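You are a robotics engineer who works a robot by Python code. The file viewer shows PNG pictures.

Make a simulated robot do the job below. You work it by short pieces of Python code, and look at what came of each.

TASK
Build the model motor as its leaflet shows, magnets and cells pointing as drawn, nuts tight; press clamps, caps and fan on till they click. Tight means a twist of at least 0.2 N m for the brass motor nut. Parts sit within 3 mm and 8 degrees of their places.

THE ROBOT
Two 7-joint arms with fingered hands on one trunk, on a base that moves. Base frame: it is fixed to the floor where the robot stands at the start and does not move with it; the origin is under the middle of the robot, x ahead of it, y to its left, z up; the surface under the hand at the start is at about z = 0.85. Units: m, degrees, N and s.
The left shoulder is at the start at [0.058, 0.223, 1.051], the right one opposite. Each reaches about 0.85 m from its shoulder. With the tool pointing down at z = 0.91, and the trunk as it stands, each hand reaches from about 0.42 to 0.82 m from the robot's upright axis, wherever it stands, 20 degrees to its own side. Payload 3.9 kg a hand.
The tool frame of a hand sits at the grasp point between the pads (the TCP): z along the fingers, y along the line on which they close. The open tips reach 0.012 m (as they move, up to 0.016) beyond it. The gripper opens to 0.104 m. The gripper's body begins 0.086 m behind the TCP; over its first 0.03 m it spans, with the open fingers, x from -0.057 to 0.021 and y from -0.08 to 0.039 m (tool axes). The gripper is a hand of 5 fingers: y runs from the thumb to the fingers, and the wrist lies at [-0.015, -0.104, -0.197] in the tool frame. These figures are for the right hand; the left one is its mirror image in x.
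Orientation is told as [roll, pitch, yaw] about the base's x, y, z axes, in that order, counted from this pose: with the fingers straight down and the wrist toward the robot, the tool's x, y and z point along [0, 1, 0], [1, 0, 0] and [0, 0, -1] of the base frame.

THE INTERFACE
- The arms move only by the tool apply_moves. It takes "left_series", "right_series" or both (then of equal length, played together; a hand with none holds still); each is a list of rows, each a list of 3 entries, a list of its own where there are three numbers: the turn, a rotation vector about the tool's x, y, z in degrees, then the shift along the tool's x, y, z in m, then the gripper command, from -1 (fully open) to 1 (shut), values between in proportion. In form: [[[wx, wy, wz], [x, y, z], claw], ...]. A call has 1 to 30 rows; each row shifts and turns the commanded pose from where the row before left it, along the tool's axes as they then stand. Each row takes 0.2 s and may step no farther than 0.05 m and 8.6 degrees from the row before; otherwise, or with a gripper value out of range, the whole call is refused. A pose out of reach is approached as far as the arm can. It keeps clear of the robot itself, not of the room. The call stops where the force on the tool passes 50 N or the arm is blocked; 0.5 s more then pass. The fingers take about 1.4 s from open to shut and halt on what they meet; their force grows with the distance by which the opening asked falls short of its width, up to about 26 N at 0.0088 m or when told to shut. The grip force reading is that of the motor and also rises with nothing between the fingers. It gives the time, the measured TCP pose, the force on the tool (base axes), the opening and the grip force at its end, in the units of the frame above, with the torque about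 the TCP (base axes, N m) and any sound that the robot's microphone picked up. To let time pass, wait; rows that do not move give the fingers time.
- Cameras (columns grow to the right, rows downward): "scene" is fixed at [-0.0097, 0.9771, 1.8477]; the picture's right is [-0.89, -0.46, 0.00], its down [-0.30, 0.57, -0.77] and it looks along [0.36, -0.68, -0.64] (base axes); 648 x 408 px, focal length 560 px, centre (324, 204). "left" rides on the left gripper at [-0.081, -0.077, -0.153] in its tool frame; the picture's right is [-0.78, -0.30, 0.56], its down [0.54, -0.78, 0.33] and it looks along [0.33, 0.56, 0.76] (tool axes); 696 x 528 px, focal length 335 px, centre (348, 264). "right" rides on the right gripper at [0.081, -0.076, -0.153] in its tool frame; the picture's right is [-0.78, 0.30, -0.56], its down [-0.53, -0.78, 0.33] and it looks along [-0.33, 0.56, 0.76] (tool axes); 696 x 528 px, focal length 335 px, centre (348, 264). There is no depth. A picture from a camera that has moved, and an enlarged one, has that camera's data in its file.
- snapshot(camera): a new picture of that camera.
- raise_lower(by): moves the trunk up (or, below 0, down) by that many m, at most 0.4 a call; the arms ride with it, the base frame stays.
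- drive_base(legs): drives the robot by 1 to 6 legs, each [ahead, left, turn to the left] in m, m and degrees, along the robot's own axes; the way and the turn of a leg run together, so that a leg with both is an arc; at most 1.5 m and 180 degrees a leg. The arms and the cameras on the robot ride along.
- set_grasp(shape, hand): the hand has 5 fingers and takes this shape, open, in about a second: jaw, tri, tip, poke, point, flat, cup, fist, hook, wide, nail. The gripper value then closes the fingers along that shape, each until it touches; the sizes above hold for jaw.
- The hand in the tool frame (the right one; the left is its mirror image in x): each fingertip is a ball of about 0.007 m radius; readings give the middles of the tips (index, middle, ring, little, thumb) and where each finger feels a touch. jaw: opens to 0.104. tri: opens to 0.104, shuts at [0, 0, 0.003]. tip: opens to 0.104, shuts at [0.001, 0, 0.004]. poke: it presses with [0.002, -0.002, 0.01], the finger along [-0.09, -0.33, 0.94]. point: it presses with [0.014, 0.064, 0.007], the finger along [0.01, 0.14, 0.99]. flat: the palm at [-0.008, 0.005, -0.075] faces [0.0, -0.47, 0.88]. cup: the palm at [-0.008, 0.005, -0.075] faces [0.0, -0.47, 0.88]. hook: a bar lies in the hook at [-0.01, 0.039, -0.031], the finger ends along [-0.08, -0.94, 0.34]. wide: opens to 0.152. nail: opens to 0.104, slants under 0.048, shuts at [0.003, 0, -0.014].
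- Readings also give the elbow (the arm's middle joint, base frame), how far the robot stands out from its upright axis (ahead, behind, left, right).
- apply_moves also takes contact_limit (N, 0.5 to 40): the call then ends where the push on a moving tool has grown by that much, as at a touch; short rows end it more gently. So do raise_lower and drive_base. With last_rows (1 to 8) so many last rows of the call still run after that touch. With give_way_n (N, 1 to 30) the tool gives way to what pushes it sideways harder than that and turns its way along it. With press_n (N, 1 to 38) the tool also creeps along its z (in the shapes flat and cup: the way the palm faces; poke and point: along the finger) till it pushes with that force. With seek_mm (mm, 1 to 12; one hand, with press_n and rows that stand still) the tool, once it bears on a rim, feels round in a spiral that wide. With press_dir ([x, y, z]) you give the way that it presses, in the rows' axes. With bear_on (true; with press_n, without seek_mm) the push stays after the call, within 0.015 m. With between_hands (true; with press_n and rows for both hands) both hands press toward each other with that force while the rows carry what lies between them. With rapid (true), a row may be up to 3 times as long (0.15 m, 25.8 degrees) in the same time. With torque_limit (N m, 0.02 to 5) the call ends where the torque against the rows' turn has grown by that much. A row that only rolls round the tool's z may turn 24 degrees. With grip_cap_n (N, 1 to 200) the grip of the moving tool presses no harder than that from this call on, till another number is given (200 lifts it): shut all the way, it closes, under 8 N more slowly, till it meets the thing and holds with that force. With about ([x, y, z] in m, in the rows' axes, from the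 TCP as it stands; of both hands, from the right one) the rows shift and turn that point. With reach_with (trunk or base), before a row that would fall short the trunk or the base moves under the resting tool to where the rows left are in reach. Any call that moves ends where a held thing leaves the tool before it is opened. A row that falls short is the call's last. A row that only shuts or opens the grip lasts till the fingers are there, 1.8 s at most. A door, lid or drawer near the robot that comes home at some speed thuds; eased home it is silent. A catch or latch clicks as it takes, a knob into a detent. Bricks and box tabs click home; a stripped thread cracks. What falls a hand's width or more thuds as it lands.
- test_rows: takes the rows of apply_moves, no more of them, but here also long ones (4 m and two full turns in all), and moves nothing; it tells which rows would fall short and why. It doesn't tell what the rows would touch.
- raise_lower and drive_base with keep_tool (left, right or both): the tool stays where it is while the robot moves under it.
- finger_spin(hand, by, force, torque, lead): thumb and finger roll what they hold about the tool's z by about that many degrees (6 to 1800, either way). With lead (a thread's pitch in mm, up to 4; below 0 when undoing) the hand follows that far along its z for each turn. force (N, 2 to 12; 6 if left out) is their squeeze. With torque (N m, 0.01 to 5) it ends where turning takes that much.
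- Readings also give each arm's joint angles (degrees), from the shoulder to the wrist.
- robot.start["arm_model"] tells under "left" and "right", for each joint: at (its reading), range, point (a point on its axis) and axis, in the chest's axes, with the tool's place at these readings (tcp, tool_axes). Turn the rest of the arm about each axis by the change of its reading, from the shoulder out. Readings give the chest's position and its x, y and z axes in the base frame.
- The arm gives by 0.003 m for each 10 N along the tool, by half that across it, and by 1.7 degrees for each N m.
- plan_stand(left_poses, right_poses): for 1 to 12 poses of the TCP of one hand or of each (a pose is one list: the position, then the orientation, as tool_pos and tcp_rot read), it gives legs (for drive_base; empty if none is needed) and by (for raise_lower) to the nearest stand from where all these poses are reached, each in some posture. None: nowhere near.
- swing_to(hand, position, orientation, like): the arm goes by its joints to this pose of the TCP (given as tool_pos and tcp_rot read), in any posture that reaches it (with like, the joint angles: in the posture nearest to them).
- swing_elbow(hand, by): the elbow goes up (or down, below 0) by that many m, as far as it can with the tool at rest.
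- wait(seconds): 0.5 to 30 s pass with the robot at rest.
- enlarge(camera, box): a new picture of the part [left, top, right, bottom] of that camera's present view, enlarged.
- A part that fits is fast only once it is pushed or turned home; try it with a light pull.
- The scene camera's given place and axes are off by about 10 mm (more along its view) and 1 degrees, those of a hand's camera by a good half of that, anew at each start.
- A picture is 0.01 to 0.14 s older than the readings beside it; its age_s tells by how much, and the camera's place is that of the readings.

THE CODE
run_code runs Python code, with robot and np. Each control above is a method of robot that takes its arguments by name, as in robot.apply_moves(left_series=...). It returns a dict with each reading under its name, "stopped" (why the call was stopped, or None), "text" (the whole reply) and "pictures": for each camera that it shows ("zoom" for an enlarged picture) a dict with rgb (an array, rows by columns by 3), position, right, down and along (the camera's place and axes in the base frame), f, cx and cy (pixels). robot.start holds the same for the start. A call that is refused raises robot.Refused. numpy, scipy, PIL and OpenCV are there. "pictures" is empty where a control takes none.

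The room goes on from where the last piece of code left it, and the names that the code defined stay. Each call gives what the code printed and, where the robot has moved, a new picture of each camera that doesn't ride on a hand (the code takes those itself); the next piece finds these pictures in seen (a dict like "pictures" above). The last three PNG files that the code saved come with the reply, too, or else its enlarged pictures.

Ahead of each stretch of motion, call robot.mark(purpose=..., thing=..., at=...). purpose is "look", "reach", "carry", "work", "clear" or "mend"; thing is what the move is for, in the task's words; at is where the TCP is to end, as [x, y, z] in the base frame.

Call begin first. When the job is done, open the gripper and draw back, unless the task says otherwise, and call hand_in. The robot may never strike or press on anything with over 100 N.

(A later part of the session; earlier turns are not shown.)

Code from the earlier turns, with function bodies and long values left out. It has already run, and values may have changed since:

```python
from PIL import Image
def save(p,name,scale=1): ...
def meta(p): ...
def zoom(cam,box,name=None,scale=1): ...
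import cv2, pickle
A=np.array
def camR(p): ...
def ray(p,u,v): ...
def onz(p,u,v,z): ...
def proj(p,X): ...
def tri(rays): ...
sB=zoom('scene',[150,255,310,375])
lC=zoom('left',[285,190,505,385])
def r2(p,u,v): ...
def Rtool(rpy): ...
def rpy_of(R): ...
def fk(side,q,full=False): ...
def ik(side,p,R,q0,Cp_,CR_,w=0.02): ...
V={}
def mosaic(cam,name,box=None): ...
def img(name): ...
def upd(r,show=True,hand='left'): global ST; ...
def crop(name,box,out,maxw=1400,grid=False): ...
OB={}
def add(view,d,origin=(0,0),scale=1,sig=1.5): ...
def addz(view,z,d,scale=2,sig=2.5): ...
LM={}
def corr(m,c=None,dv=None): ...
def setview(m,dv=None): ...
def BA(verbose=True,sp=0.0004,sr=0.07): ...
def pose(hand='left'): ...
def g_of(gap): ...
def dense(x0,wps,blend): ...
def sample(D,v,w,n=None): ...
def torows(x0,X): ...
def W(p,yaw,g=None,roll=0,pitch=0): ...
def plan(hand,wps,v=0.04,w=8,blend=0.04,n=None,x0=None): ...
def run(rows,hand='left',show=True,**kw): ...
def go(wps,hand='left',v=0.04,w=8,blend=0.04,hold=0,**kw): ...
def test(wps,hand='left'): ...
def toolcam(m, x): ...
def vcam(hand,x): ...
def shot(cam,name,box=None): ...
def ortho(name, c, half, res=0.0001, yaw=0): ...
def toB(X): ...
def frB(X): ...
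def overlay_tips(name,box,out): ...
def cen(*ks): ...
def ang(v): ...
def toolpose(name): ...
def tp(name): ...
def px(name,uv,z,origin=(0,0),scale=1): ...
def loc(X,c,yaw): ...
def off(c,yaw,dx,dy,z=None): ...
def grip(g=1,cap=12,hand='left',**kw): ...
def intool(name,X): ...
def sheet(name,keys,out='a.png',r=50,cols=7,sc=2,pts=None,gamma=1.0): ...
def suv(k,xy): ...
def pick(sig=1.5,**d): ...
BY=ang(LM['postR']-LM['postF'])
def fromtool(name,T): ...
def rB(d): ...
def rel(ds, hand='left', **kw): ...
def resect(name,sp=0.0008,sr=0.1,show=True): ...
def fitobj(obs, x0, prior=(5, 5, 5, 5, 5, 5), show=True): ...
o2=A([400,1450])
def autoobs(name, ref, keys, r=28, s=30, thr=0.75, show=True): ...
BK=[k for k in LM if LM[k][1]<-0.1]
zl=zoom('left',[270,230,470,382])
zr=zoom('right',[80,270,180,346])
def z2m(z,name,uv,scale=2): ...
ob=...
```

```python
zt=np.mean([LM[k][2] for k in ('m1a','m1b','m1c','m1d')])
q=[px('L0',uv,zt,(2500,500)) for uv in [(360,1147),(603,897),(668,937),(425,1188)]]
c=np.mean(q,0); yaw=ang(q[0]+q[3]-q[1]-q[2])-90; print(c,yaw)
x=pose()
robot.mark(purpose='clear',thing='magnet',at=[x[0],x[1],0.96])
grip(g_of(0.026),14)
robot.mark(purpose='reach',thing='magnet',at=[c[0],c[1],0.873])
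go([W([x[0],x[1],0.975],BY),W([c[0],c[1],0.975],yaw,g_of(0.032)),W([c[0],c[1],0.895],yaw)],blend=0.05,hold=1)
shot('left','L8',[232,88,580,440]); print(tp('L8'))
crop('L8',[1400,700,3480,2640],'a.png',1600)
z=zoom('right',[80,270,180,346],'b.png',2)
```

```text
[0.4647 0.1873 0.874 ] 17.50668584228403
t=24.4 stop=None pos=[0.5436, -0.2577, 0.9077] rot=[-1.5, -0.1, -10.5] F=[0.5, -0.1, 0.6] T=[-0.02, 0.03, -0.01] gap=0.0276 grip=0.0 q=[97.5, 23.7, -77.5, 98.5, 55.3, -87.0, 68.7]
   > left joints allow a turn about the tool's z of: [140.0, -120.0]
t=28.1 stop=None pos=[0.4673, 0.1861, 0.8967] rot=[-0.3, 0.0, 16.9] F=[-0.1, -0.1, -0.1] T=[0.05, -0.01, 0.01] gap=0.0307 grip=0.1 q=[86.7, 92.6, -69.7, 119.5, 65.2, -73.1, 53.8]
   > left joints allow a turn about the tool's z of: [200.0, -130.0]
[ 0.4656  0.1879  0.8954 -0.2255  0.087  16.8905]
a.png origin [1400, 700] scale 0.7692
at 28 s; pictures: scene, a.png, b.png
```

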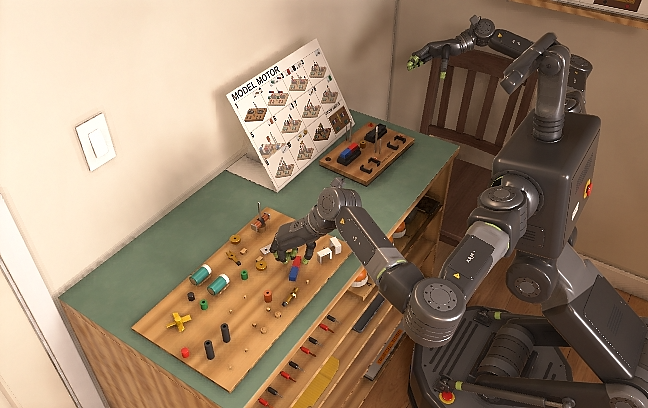

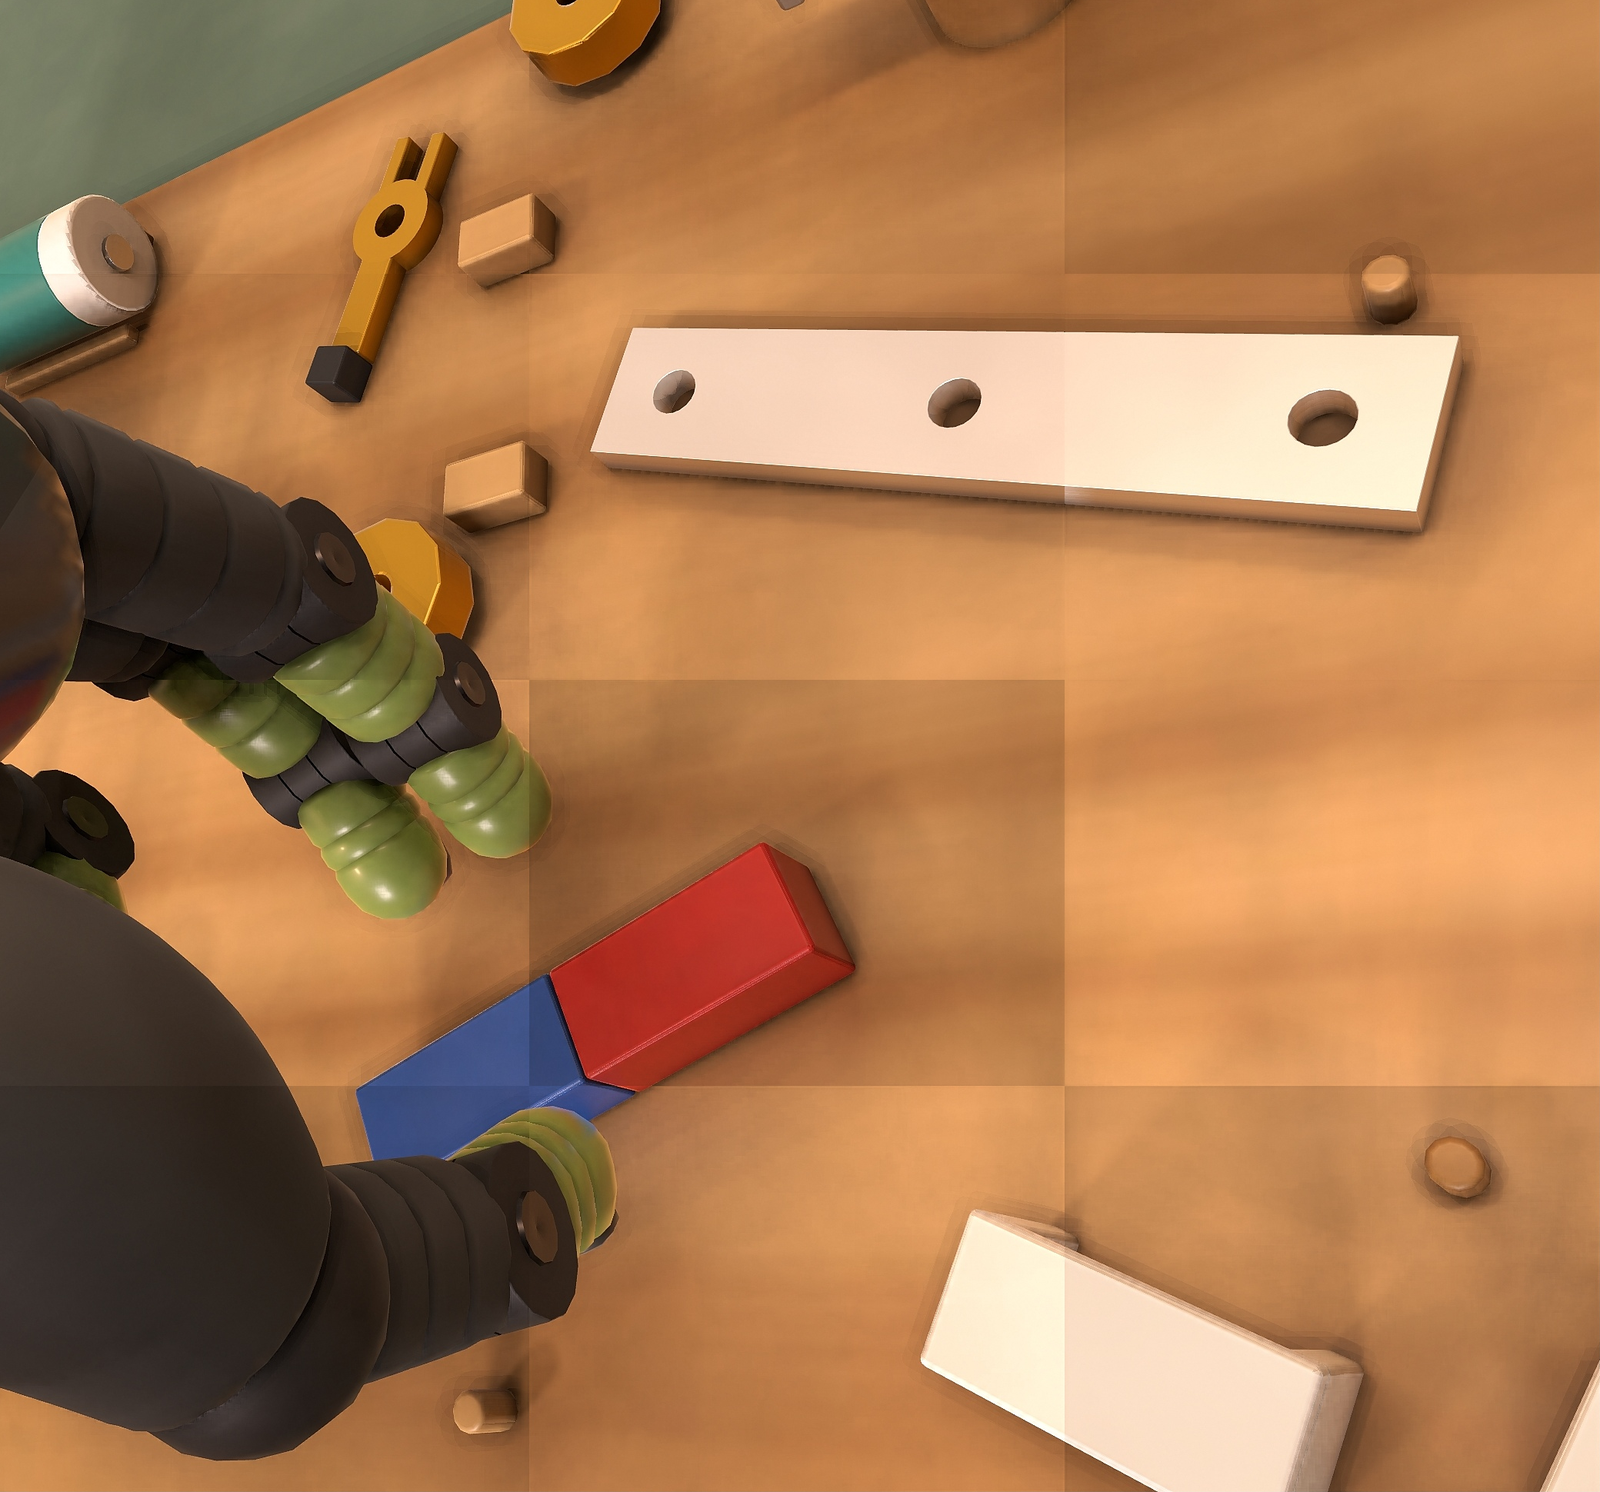

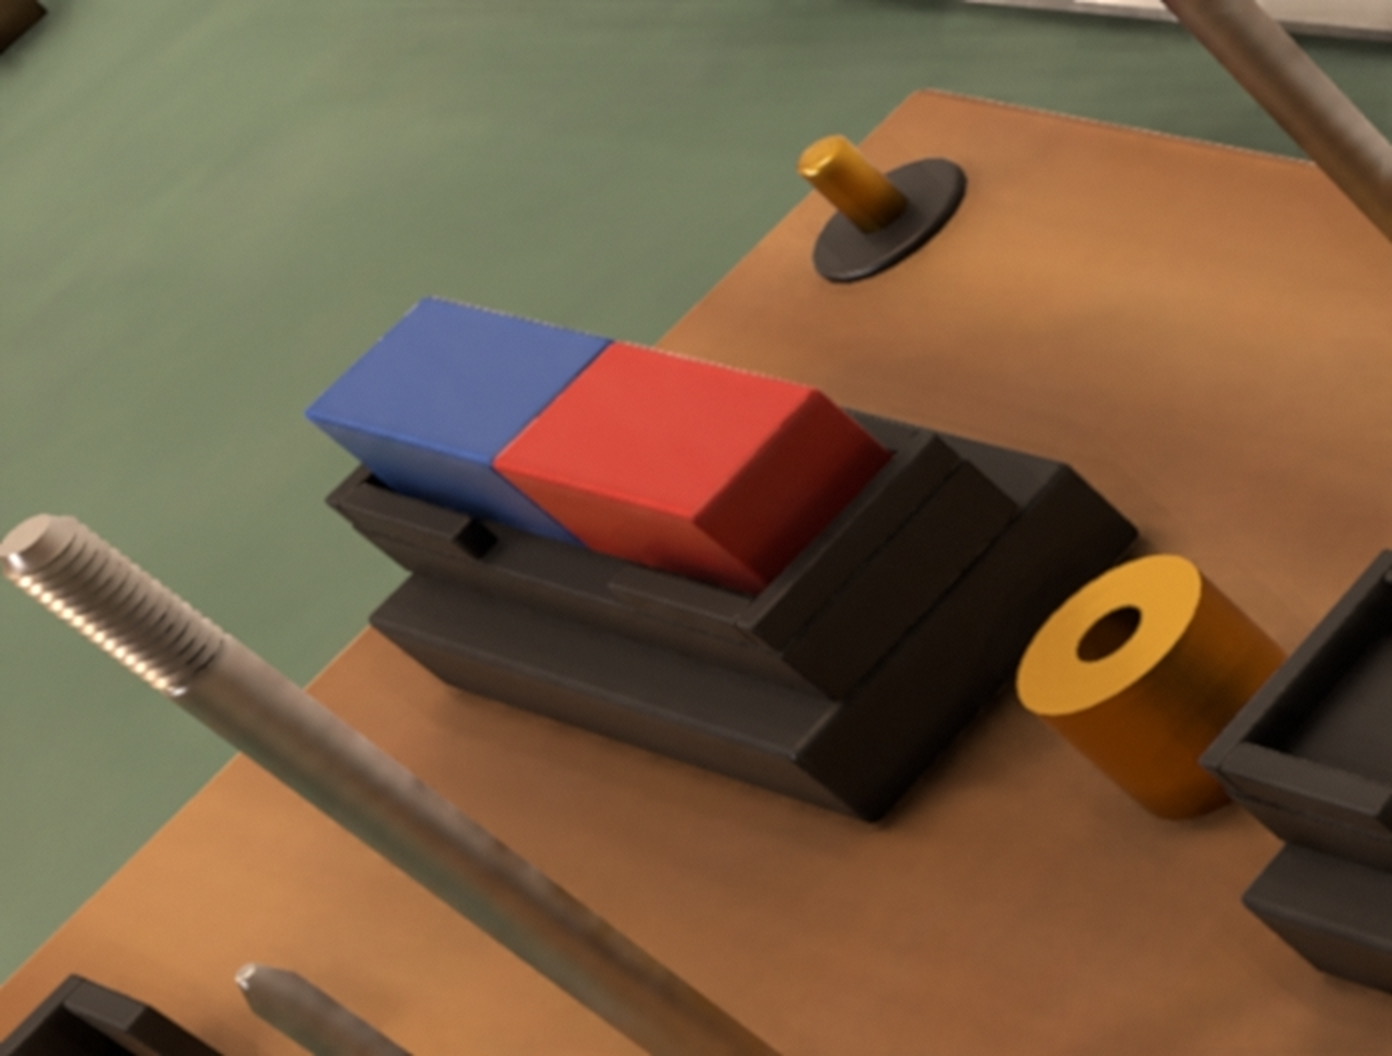

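```python
add('L8',dict(br1=(390,220),pL=(674,391),pM=(955,403),pR=(1323,418),pc1=(632,328),pc2=(1458,336),pc3=(1417,512),pc4=(591,451),m2b=(765,842),m2c=(812,950),m2a=(356,1090),cBa=(973,1209),cBd=(920,1362),pegA=(1386,276),pegB=(1455,1163)),(1400,700),1600/2080,sig=2)
BA(sp=0.0008,sr=0.08)
B0=(LM['postF']+LM['postR'])/2; BY=ang(LM['postR']-LM['postF']); print(B0,BY)
zt=np.mean([LM[k][2] for k in ('m1a','m1b','m1c','m1d')]); print(zt)
c=cen('m2a','m2c'); yaw=ang(LM['m2a']-LM['m2b'])-90; t=tp('L8'); print(c,yaw,t)
def goto(name,tgts,**kw):
    # targets are true poses; the step is counted from the pose that the view `name` gave
    d=pose()-tp(name)
    return go([list(A(w[:6],float)+d)+[w[6]] for w in tgts],**kw)
g=off(c,yaw,0.001,0,zt+0.0005)
goto('L8',[W([g[0],g[1],0.888],yaw),W(g,yaw)],v=0.01,blend=0.006)
r=grip(1,12); print(r['left_fingertips'])
shot('left','L9',[232,176,464,440]); print(tp('L9'))
crop('L9',[1500,1400,2700,2300],'a.png',1200)
```

```text
left mm [ 6.87 -1.14  1.82] deg [-0.103  0.034 -0.112] sd [1.42 1.6  1.39] [0.096 0.109 0.086]
right mm [ 5.69  2.71 -1.04] deg [ 0.117 -0.202  0.082] sd [1.54 1.75 1.52] [0.096 0.108 0.102]
scene mm [10.23 -1.93  2.44] deg [-0.644  0.245  0.502] sd [5.02 6.39 4.84] [0.231 0.185 0.212]
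L0 40 rms 0.8 dv [-0.39 -0.15  0.41] [-0.   -0.02 -0.05] []
L1 40 rms 1.28 dv [-0.01  0.75  0.09] [-0.03  0.06  0.04] [('tabL', 4.1)]
L2 26 rms 1.01 dv [-0.31  0.06 -0.4 ] [ 0.04  0.01 -0.05] []
L3 11 rms 1.13 dv [ 0.4  -0.15 -0.52] [-0.02 -0.    0.03] []
L5 13 rms 1.77 dv [-0.5  -0.29  1.31] [ 0.   -0.01  0.03] []
L6 8 rms 0.9 dv [ 0.55  0.35 -0.95] [0.04 0.01 0.  ] []
L7 8 rms 0.89 dv [-0.09 -0.5  -0.23] [-0.05 -0.01 -0.02] []
L8 15 rms 1.41 dv [ 0.4  -0.04  0.34] [ 0.02 -0.01  0.02] []
R0 31 rms 1.59 dv [ 0.43 -0.34 -0.51] [ 0.04 -0.02  0.03] [('postF', 4.7)]
R1 28 rms 2.04 dv [0.24 0.18 0.84] [ 0.   -0.06  0.01] [('mhR4', 6.0)]
R2 27 rms 1.11 dv [ 0.81 -0.55 -0.35] [-0.05  0.03 -0.08] []
R3 6 rms 0.85 dv [-0.6   0.31  0.14] [0.01 0.02 0.07] []
R4 20 rms 0.85 dv [-0.91  0.46  0.02] [-0.    0.02  0.04] []
S0 24 rms 0.94 dv [-0. -0. -0.] [ 0.  0. -0.] []
[ 0.5247 -0.3379  0.9626] -9.51974022238195
0.872037076175117
[0.4643 0.1875 0.8721] 17.47220373369072 [ 0.466   0.1879  0.8958 -0.2087  0.0674 16.9097]
t=29.3 stop=None pos=[0.4658, 0.1869, 0.8735] rot=[0.2, 0.2, 17.5] F=[-0.2, 1.0, 0.7] T=[0.04, -0.03, -0.01] gap=0.0307 grip=0.1 q=[84.2, 92.9, -71.7, 120.2, 62.0, -70.4, 56.7]
   > left joints allow a turn about the tool's z of: [210.0, -130.0]
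t=30.7 stop=None pos=[0.4659, 0.1866, 0.8735] rot=[0.1, 0.2, 17.5] F=[0.5, -0.1, -0.2] T=[-0.01, -0.03, 0.0] gap=0.0121 grip=12.2 q=[84.2, 92.9, -71.7, 120.3, 62.0, -70.4, 56.7]
   > left_touch: [[-0.0075, 0.0053, 0.0039], [0.0093, 0.0061, 0.0039], -, -, [0.0008, -0.01, 0.0032]]
   > left joints allow a turn about the tool's z of: [210.0, -130.0]
[[-0.0079, 0.0105, 0.0042], [0.0093, 0.011, 0.0035], [0.0248, -0.0065, -0.0579], [0.0361, -0.0078, -0.0635], [-0.0006, -0.0152, 0.0015]]
[ 0.4655  0.1867  0.8725  0.0828  0.2245 17.6461]
a.png origin [1500, 1400] scale 1.0
at 31 s; pictures: scene, a.png
```

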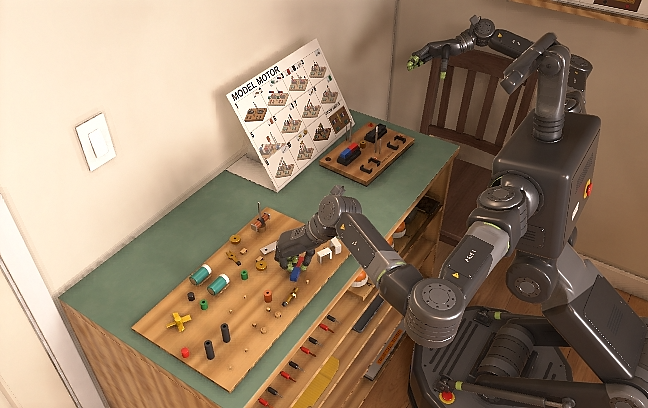

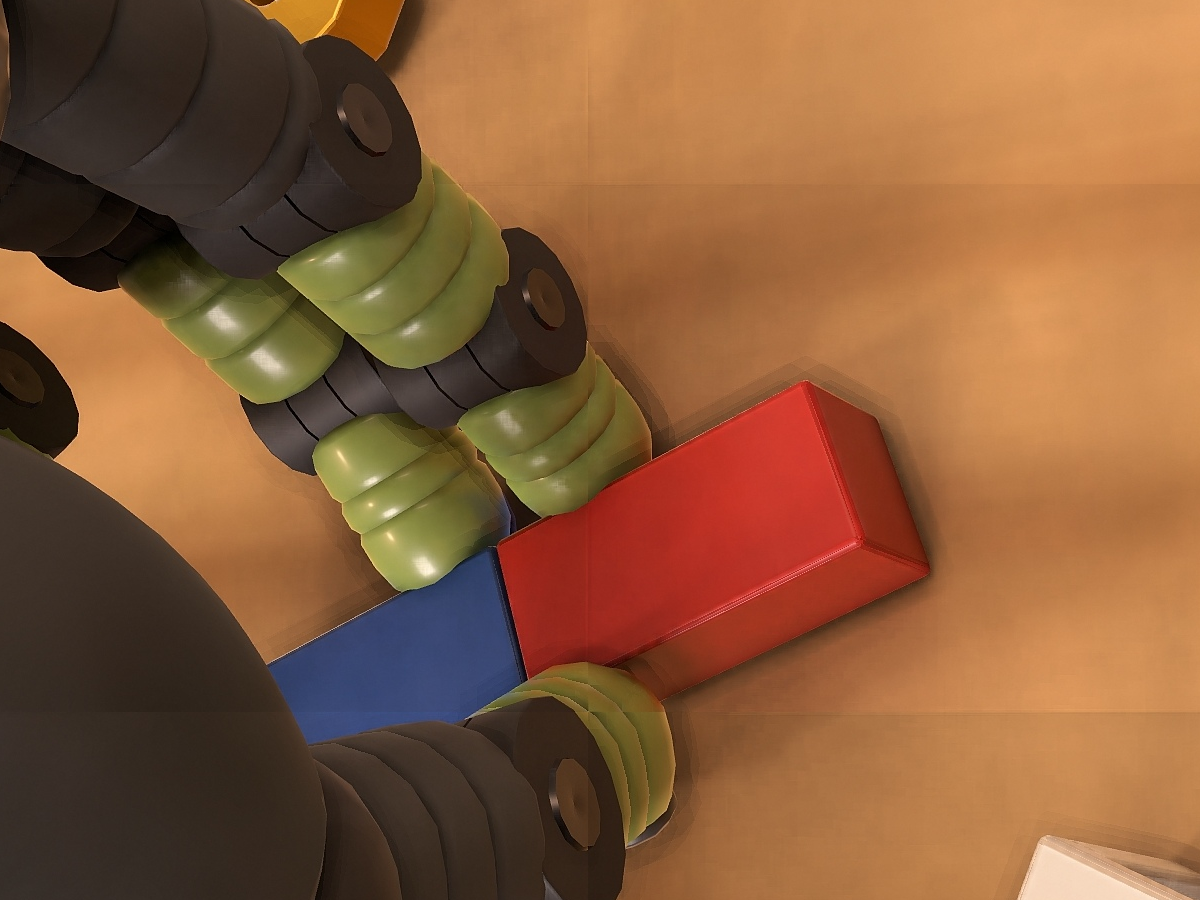

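```python
mt=intool('L9',[px('L9',uv,zt,(1500,1400)) for uv in [(806,380),(861,541),(497,546),(266,664)]]); print(mt*1e3)
dy=np.degrees(np.arctan2(mt[3,1]-mt[0,1],mt[3,0]-mt[0,0])); print('skew',dy)
ex=(mt[3]-mt[0]); ex/=np.linalg.norm(ex); mc=(mt[0]+mt[1])/2+ex*0.0348; print(mc*1e3)
# tool x is to the left, y ahead: an edge rising in y with x means the part is turned clockwise
yw=BY+dy; tgt=frB([0,-0.073,0.915]); tgt[:2]-=(Rtool([0,0,yw])@mc)[:2]; print(tgt,yw)
x=pose()
robot.mark(purpose='carry',thing='magnet',at=[tgt[0],tgt[1],0.906])
go([W([x[0],x[1],1.0],x[5]),W([tgt[0],tgt[1],1.0],yw),W(tgt,yw)],blend=0.05,hold=1)
shot('left','L10',[232,88,580,528]); shot('right','R5',[0,176,348,440]); print(tp('L10'))
autoobs('R5','R2',BK,thr=0.75,show=False); resect('R5')
crop('L10',[1400,900,3480,3000],'a.png',1400)
crop('R5',[700,1500,1700,2300],'b.png',1400)
```

```text
[[-35.2206   0.3553   0.4311]
 [-34.1064 -14.8841   0.4925]
 [ -0.9319   2.5025   0.4723]
 [ 28.0062   4.8985   0.5047]]
skew 4.109933730490402
[ 0.0469 -4.7702  0.5022]
[ 0.5174 -0.4104  0.915 ] -5.409806491891548
t=35.6 stop=None pos=[0.5188, -0.4098, 0.9133] rot=[0.0, -0.2, -5.2] F=[1.2, -0.8, -1.7] T=[0.02, 0.02, -0.01] gap=0.0112 grip=12.2 q=[108.8, -3.7, -90.0, 75.2, 62.0, -85.7, 81.7]
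   > left_touch: [[-0.0099, 0.005, 0.0035], [0.0085, 0.0071, 0.0044], -, -, [-0.0001, -0.0098, 0.0032]]
   > left joints allow a turn about the tool's z of: [120.0, -40.0]
[ 0.5206 -0.4079  0.9125  0.0439 -0.153  -5.2357]
R5 dv [-0.48 -0.13  0.5 ] [ 0.02  0.03 -0.01] {'bFL': 0.1, 'hL1': 1.4, 'hL2': 0.1, 'hL4': 1.1, 'mhL4': 3.0, 'pinF': 0.7, 'postF': 1.4, 'tabL': 2.3, 'tabR': 1.1, 'bBR': 0.6, 'hR1': 0.2, 'hR2': 0.1, 'hR3': 0.1, 'hR4': 0.4, 'redpin': 0.6}
a.png origin [1400, 900] scale 0.6667
b.png origin [700, 1500] scale 1.4
at 36 s; pictures: scene, a.png, b.png
```

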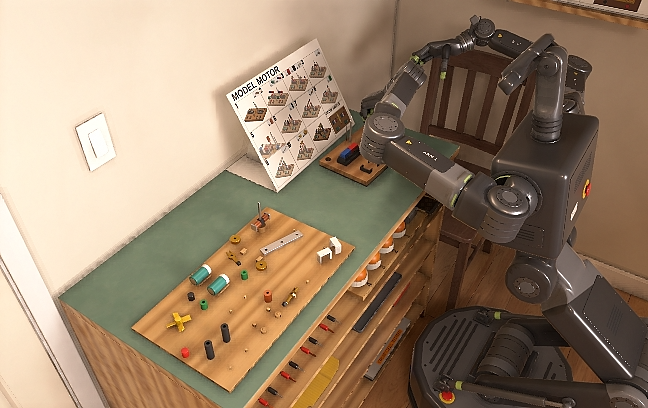

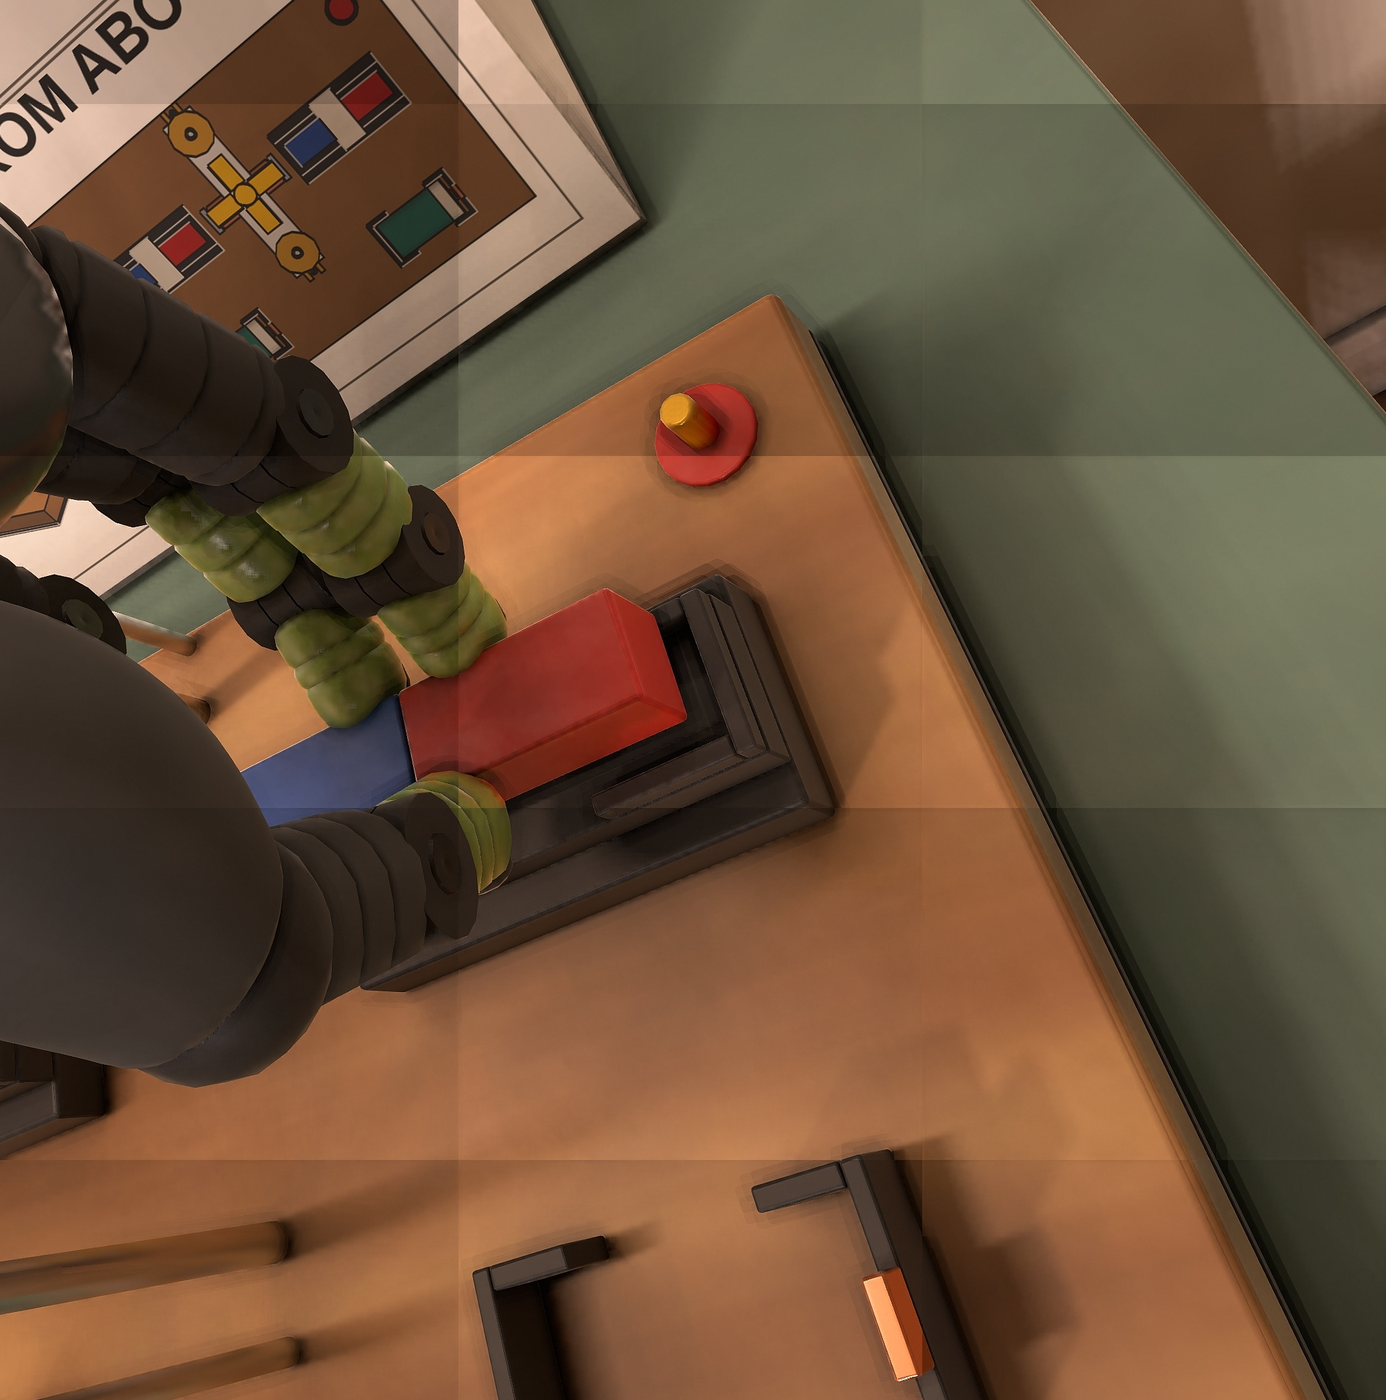

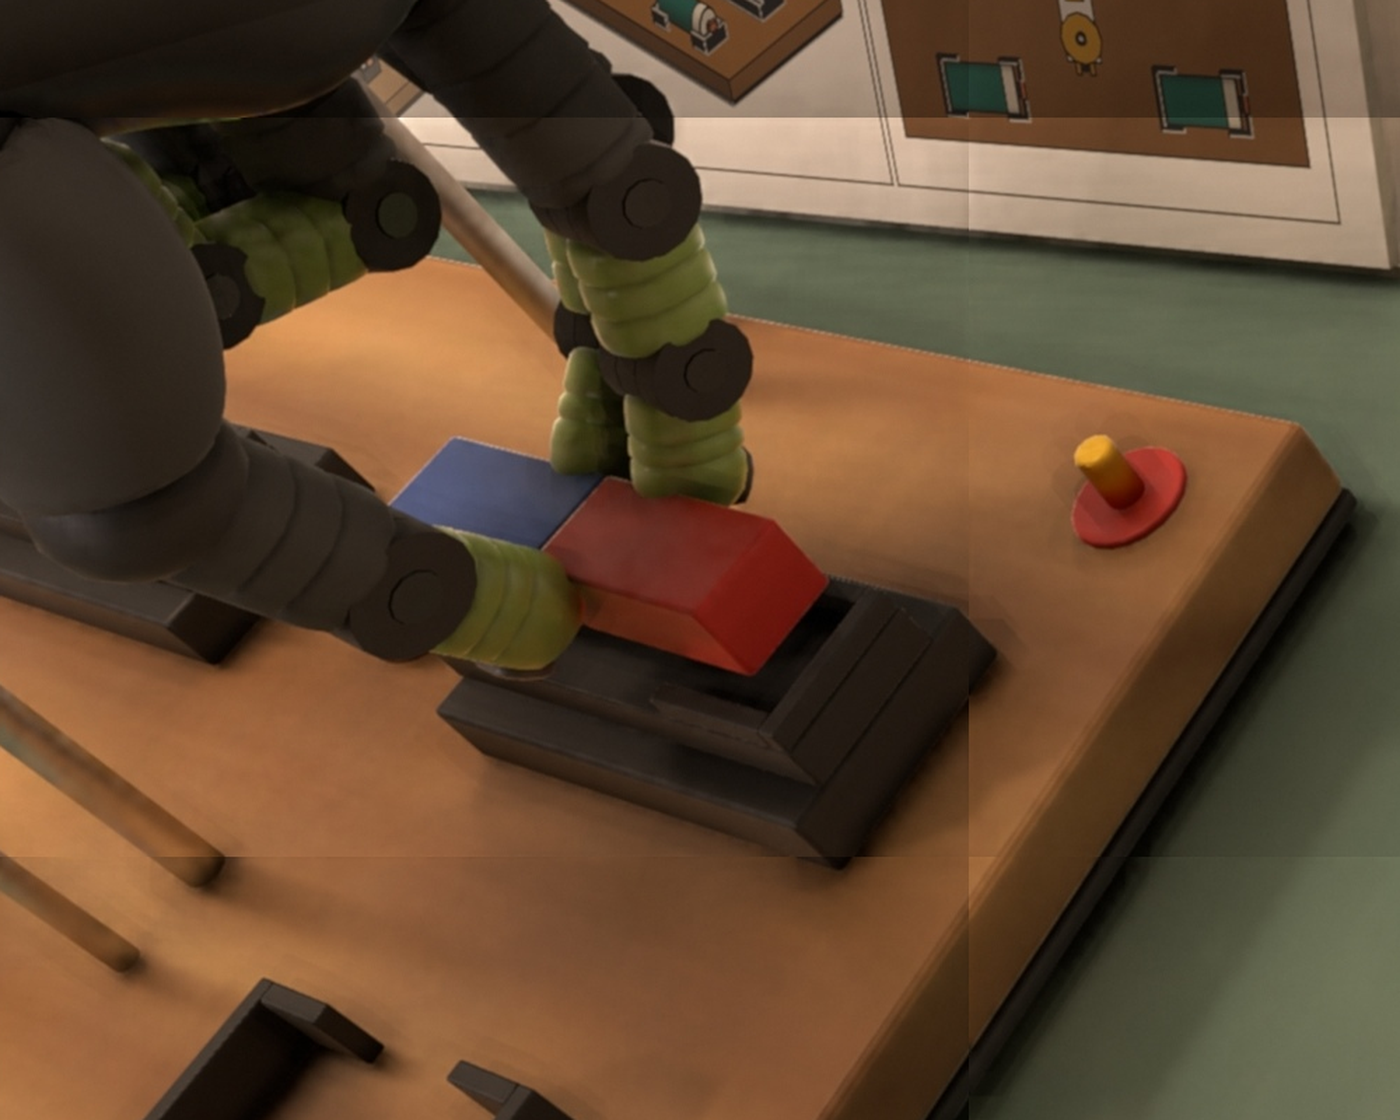

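```python
s=1400/2100; o=A([1400,900]); o2=A([700,1500])
add('L10',dict(redpin=(677,410),bBR=(773,295),mhR2=(697,589),mhR3=(757,745),hR1=(473,1273),hR3=(859,1155),tabR=(891,1328)),o,s,sig=2.5)
resect('L10'); print(tp('L10'))
ob=[('L10',P,o+A(uv)/s) for P,uv in [((7.8,-34.8,5.8),(605,589)),((-7.8,-34.8,5.8),(640,697)),((-7.8,-34.8,-5.8),(686,717)),((7.8,0,5.8),(398,695))]]
ob+=[('R5',P,o2+A(uv)/1.4) for P,uv in [((7.8,-34.8,5.8),(773,520)),((-7.8,-34.8,5.8),(693,613)),((7.8,34.8,5.8),(456,437)),((-7.8,-34.8,-5.8),(753,674)),((7.8,-34.8,-5.8),(827,579))]]
x=fitobj(ob,A([0,-73,906,0,0,0]))
print(toB(fromtool('L10',mc))*1e3, toB(LM['mhR2'])*1e3,toB(LM['mhR4'])*1e3)
```

```text
L10 dv [-0.79 -0.38  0.82] [-0.04  0.03 -0.01] {'redpin': 2.0, 'bBR': 1.2, 'mhR2': 3.9, 'mhR3': 1.2, 'hR1': 7.0, 'hR3': 7.0, 'tabR': 1.0}
[ 0.5198 -0.4083  0.9132  0.0032 -0.1261 -5.2489]
fit [  2.43 -70.2  905.45  -0.27   1.24  -0.56] sd [0.18 0.19 0.29 0.37 0.77 0.25] res [3.1 2.7 5.  2.1 2.5 2.7 1.6 6.2 4.6]
[  2.0429 -70.5757 912.6851] [  11.6732 -111.8229  895.6464] [-11.6978 -34.2858 895.2979]
at 36 s; pictures: none, as the robot has not moved
```

```python
rel([(-2.2,-2.6,-1.5,0,0,0.4),(-2.2,-2.6,-9,0,0,0.4)],v=0.0025,blend=0.001,contact_limit=4)
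shot('left','L11',[232,88,580,528]); shot('right','R6',[116,176,348,440])
autoobs('R6','R2',BK,thr=0.75,show=False); resect('R6')
autoobs('L11','L10',BK,r=40,s=40,thr=0.6); resect('L11'); print(tp('L11'))
crop('L11',[1700,1500,2700,2300],'a.png',1000)
crop('R6',[900,1700,1500,2200],'b.png',1200)
```

```text
t=37.7 stop=stopped in row 7 (left hand): the force on the tool changed by as much as was asked; the commanded pose now lies on the row's line, as far along as the tool got pos=[0.5187, -0.4127, 0.9076] rot=[0.2, -0.2, -4.5] F=[-1.9, 1.0, 0.2] T=[0.01, 0.0, 0.0] gap=0.0111 grip=12.4 q=[108.2, -4.4, -90.3, 74.9, 61.4, -85.9, 82.5]
   > left_touch: [[-0.0087, 0.0052, 0.0045], [0.0088, 0.0056, 0.0028], -, -, [0.0002, -0.0112, 0.0029]]
   > left joints allow a turn about the tool's z of: [120.0, -40.0]
   > stopped in row 7 (left hand): the force on the tool changed by as much as was asked; the commanded pose now lies on the row's line, as far along as the tool got
R6 dv [0.04 0.3  0.05] [-0.01  0.09 -0.02] {'tabR': 1.1, 'bBR': 0.3, 'hR1': 1.0, 'hR2': 1.0, 'hR3': 0.4, 'hR4': 0.5, 'mhR1': 38.3, 'redpin': 1.1}
ncc {'tabR': 0.97, 'bBR': 0.97, 'hR1': 0.98, 'hR3': 0.97, 'mhR2': 0.86, 'mhR3': 0.88, 'redpin': 0.94}
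L11 dv [ 0.02 -0.63  0.58] [-0.05  0.03 -0.06] {'tabR': 0.9, 'bBR': 1.5, 'hR1': 7.1, 'hR3': 7.2, 'mhR2': 5.0, 'mhR3': 2.3, 'redpin': 2.6}
[ 0.5179 -0.4108  0.9065  0.134  -0.1706 -4.7142]
a.png origin [1700, 1500] scale 1.0
b.png origin [900, 1700] scale 2.0
at 38 s; pictures: scene, a.png, b.png
```

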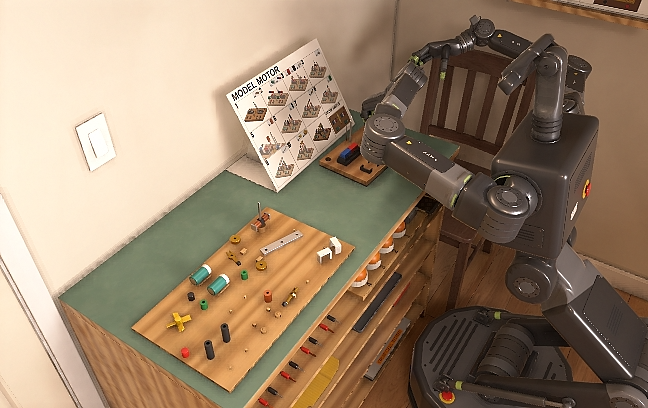

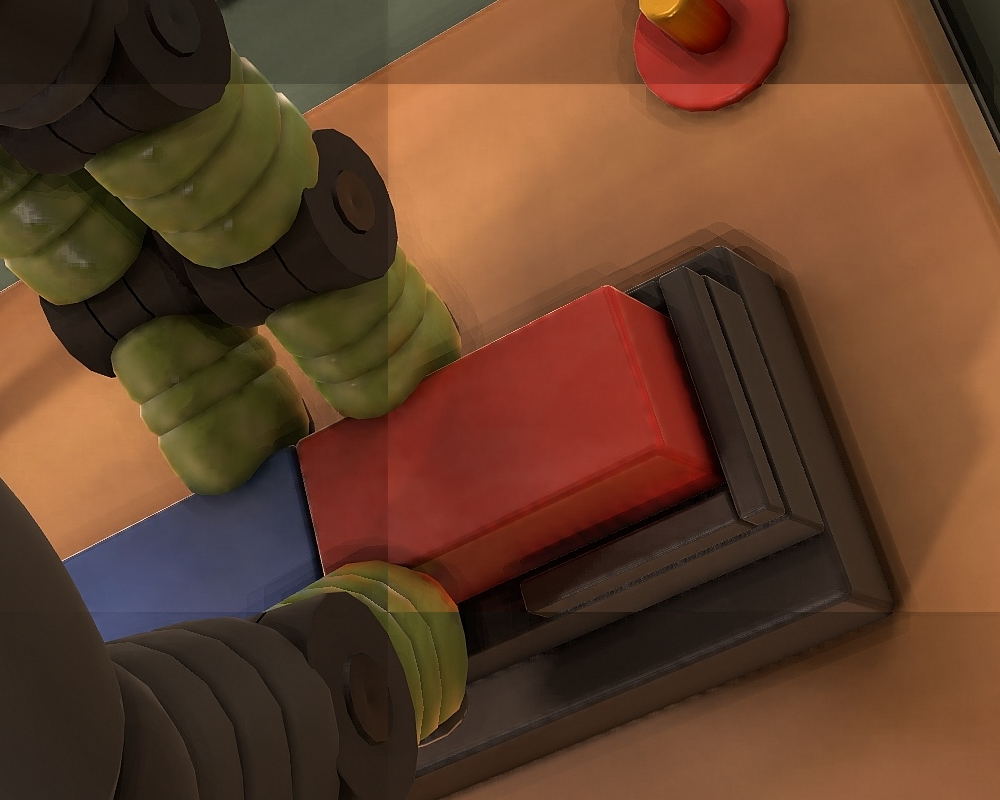

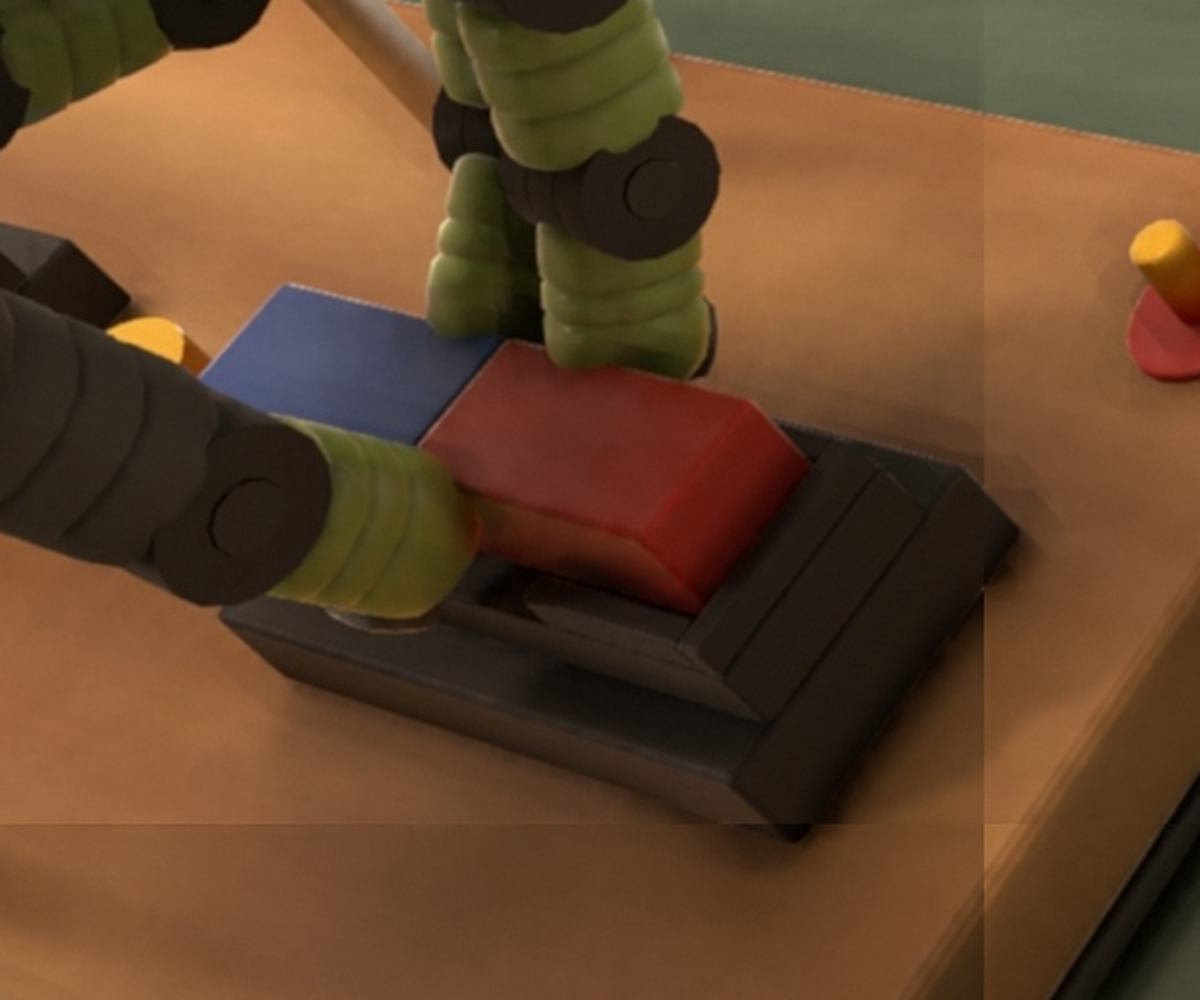

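```python
del OB[('R6','mhR1')]
add('L8',dict(cell2p=(120,253)),(1400,700),1600/2080,sig=2); addz('L0',lC,dict(cell2p=(682,219)))
OB.pop(('R1','hR1')); OB.pop(('R1','hR3')); OB.pop(('R1','mhR4')); OB.pop(('R1','hR2')); OB.pop(('R1','hR4'))
BA(False,sp=0.0008,sr=0.08); print(LM['cell2p'])
B0=(LM['postF']+LM['postR'])/2; BY=ang(LM['postR']-LM['postF']); print(B0,BY)
za=LM['cell2p'][2]
c2m=onz(V['S0'],*z2m(sB,'S0',(519,247)),za); c1m=onz(V['S0'],*z2m(sB,'S0',(398,178)),za); c1p=onz(V['L0'],*z2m(lC,'L0',(630,73)),za)
print(c2m,np.linalg.norm(c2m-LM['cell2p']),ang(c2m-LM['cell2p'])-90); print(c1m,c1p,np.linalg.norm(c1m-c1p),ang(c1m-c1p)-90)
for k in ['hL1','hL2','hL3','hL4','hR1','hR2','hR3','hR4','tabL','tabR','bFL']: print(k,np.round(toB(LM[k])*1e3,1))
for k in ['green1','green2','black','br1']: print(k,LM[k])
o,P=ortho('L0',[0.615,0.33,0.8625],0.07,0.00014,-6); Image.fromarray(o).save('a.png')
test([W(frB([0,-0.073,1.0]),-5),W([0.6,0.32,1.0],-6),W([0.6,0.32,0.877],-6),W([0.6,0.32,1.0],-6),W(frB([-0.075,-0.073,1.0]),BY),W(frB([-0.075,-0.073,0.888]),BY)])
```

```text
[0.6275 0.2694 0.8848]
[ 0.5244 -0.3383  0.9621] -9.487513678253071
[0.5885 0.3491 0.8848] 0.08874262937593663 26.103851933847125
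[0.6425 0.3428 0.8848] [0.6362 0.2835 0.8848] 0.05967393529874829 -6.110181203711875
hL1 [-58.5 101.9 883.3]
hL2 [-91.4 102.1 883.4]
hL3 [-58.4  44.1 882.9]
hL4 [-91.1  44.3 882.1]
hR1 [-58.3 -42.6 881.9]
hR2 [-90.6 -18.  863.3]
hR3 [ -58.5 -102.   884.7]
hR4 [-90.8 -87.4 871.2]
tabL [-75.   45.7 889.1]
tabR [ -75.2 -100.2  889. ]
bFL [-104.2  134.5  870.6]
green1 [0.5589 0.2617 0.8771]
green2 [0.5898 0.3777 0.8779]
black [0.6301 0.3714 0.8749]
br1 [0.6244 0.2196 0.8634]
every row is in reach
left fingertips at the last pose, as now bent (base frame): [[0.444, -0.406, 0.883], [0.449, -0.389, 0.884], [0.436, -0.369, 0.952], [0.437, -0.358, 0.957], [0.421, -0.392, 0.884]]
at 38 s; pictures: scene, a.png
```

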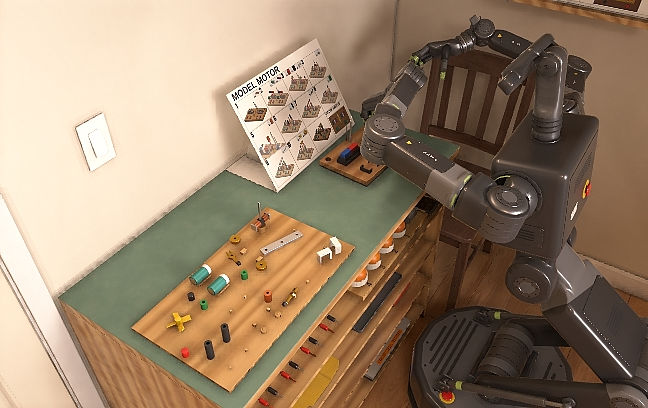

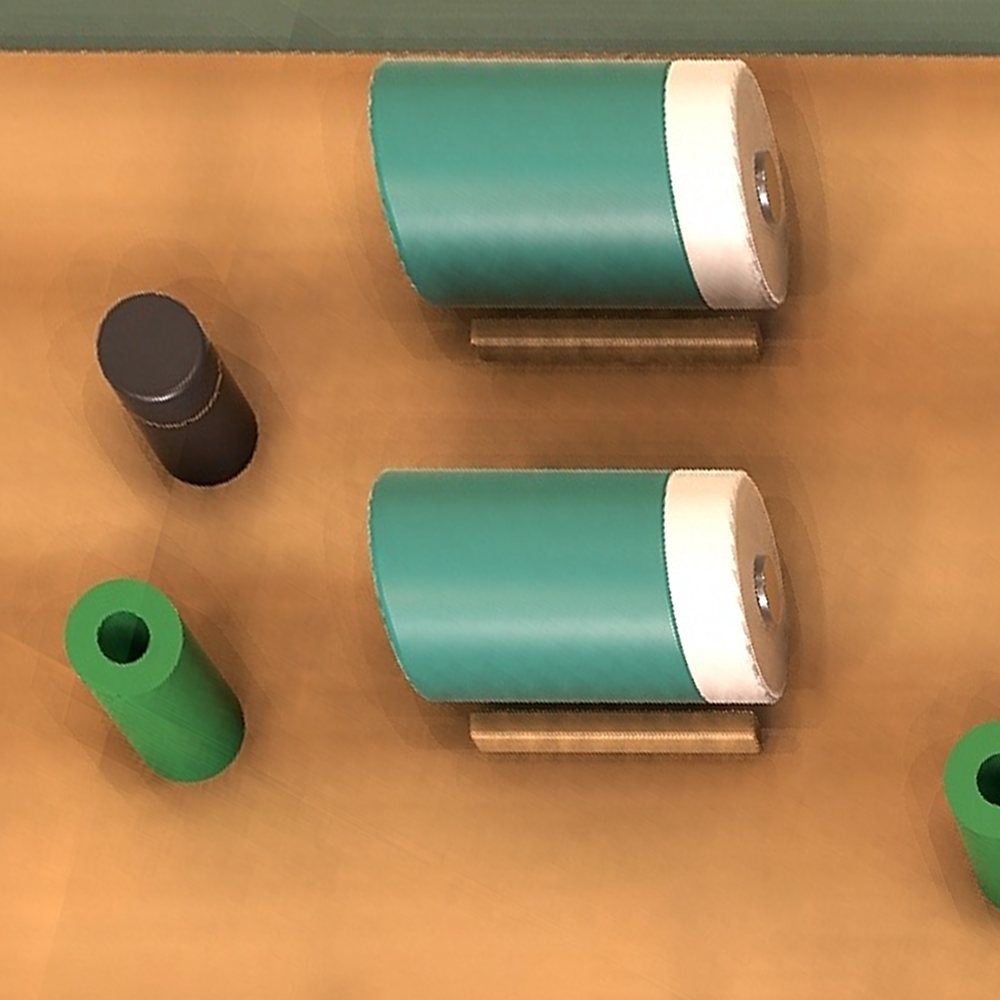

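```python
OB[('L8','cell1p')]=OB.pop(('L8','cell2p')); addz('L0',lC,dict(cell1p=(630,73))); LM.pop('cell2p')
add('R1',dict(hR2=(976,1087),hR4=(1218,1229)),(660,1020),sig=5); LM['hR2']=frB([-.0914,-.044,.883]); LM['hR4']=frB([-.0914,-.102,.883])
BA(False,sp=0.0008,sr=0.08); print(LM['cell1p'])
B0=(LM['postF']+LM['postR'])/2; BY=ang(LM['postR']-LM['postF']); print(B0,BY)
za=LM['cell1p'][2]
c2m=onz(V['S0'],*z2m(sB,'S0',(519,247)),za); c1m=onz(V['S0'],*z2m(sB,'S0',(398,178)),za); c2p=onz(V['L0'],*z2m(lC,'L0',(682,219)),za); c1p=LM['cell1p']
print(c2m,c2p,np.linalg.norm(c2m-c2p),ang(c2m-c2p)-90); print(c1m,c1p,np.linalg.norm(c1m-c1p),ang(c1m-c1p)-90)
c=(c2m+c2p)/2; yaw=-6.1
assert abs(c[0]-0.595)<0.02 and abs(za-0.873)<0.004
x=pose()
robot.mark(purpose='clear',thing='magnet',at=[x[0],x[1],0.99])
grip(g_of(0.027),12)
robot.mark(purpose='reach',thing='cell',at=[c[0],c[1],0.877])
go([W([x[0],x[1],1.01],x[5]),W([c[0]-0.02,c[1],1.01],yaw,g_of(0.040)),W([c[0],c[1],0.91],yaw)],blend=0.05,hold=1,v=0.045)
shot('left','L12',[232,88,580,528]); print(tp('L12'))
crop('L12',[1400,1000,3480,3100],'a.png',1500)
z=zoom('right',[90,270,240,384],'b.png',1)
```

```text
[0.6475 0.2868 0.8705]
[ 0.5244 -0.3382  0.9621] -9.48792891092713
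[0.5974 0.3401 0.8705] [0.5925 0.2926 0.8705] 0.047728896970166974 -5.807626339965466
[0.6522 0.3337 0.8705] [0.6475 0.2868 0.8705] 0.04710534806886325 -5.766681895542732
t=39.6 stop=None pos=[0.5177, -0.4116, 0.906] rot=[0.1, -0.2, -4.7] F=[0.6, -0.8, -0.4] T=[-0.01, 0.01, 0.01] gap=0.0269 grip=0.0 q=[108.1, -4.3, -90.3, 75.1, 61.4, -85.9, 82.6]
   > left joints allow a turn about the tool's z of: [120.0, -40.0]
t=45.0 stop=None pos=[0.5962, 0.3177, 0.9119] rot=[0.3, 0.1, -6.5] F=[-0.3, -0.2, 0.4] T=[0.0, 0.02, 0.0] gap=0.0383 grip=0.1 q=[99.8, 74.8, -77.6, 62.8, 92.0, -64.9, -13.4]
   > left joints allow a turn about the tool's z of: [40.0, -130.0]
[ 0.5973  0.3178  0.9113  0.2819 -0.0695 -6.4721]
a.png origin [1400, 1000] scale 0.7143
at 45 s; pictures: scene, a.png, b.png
```

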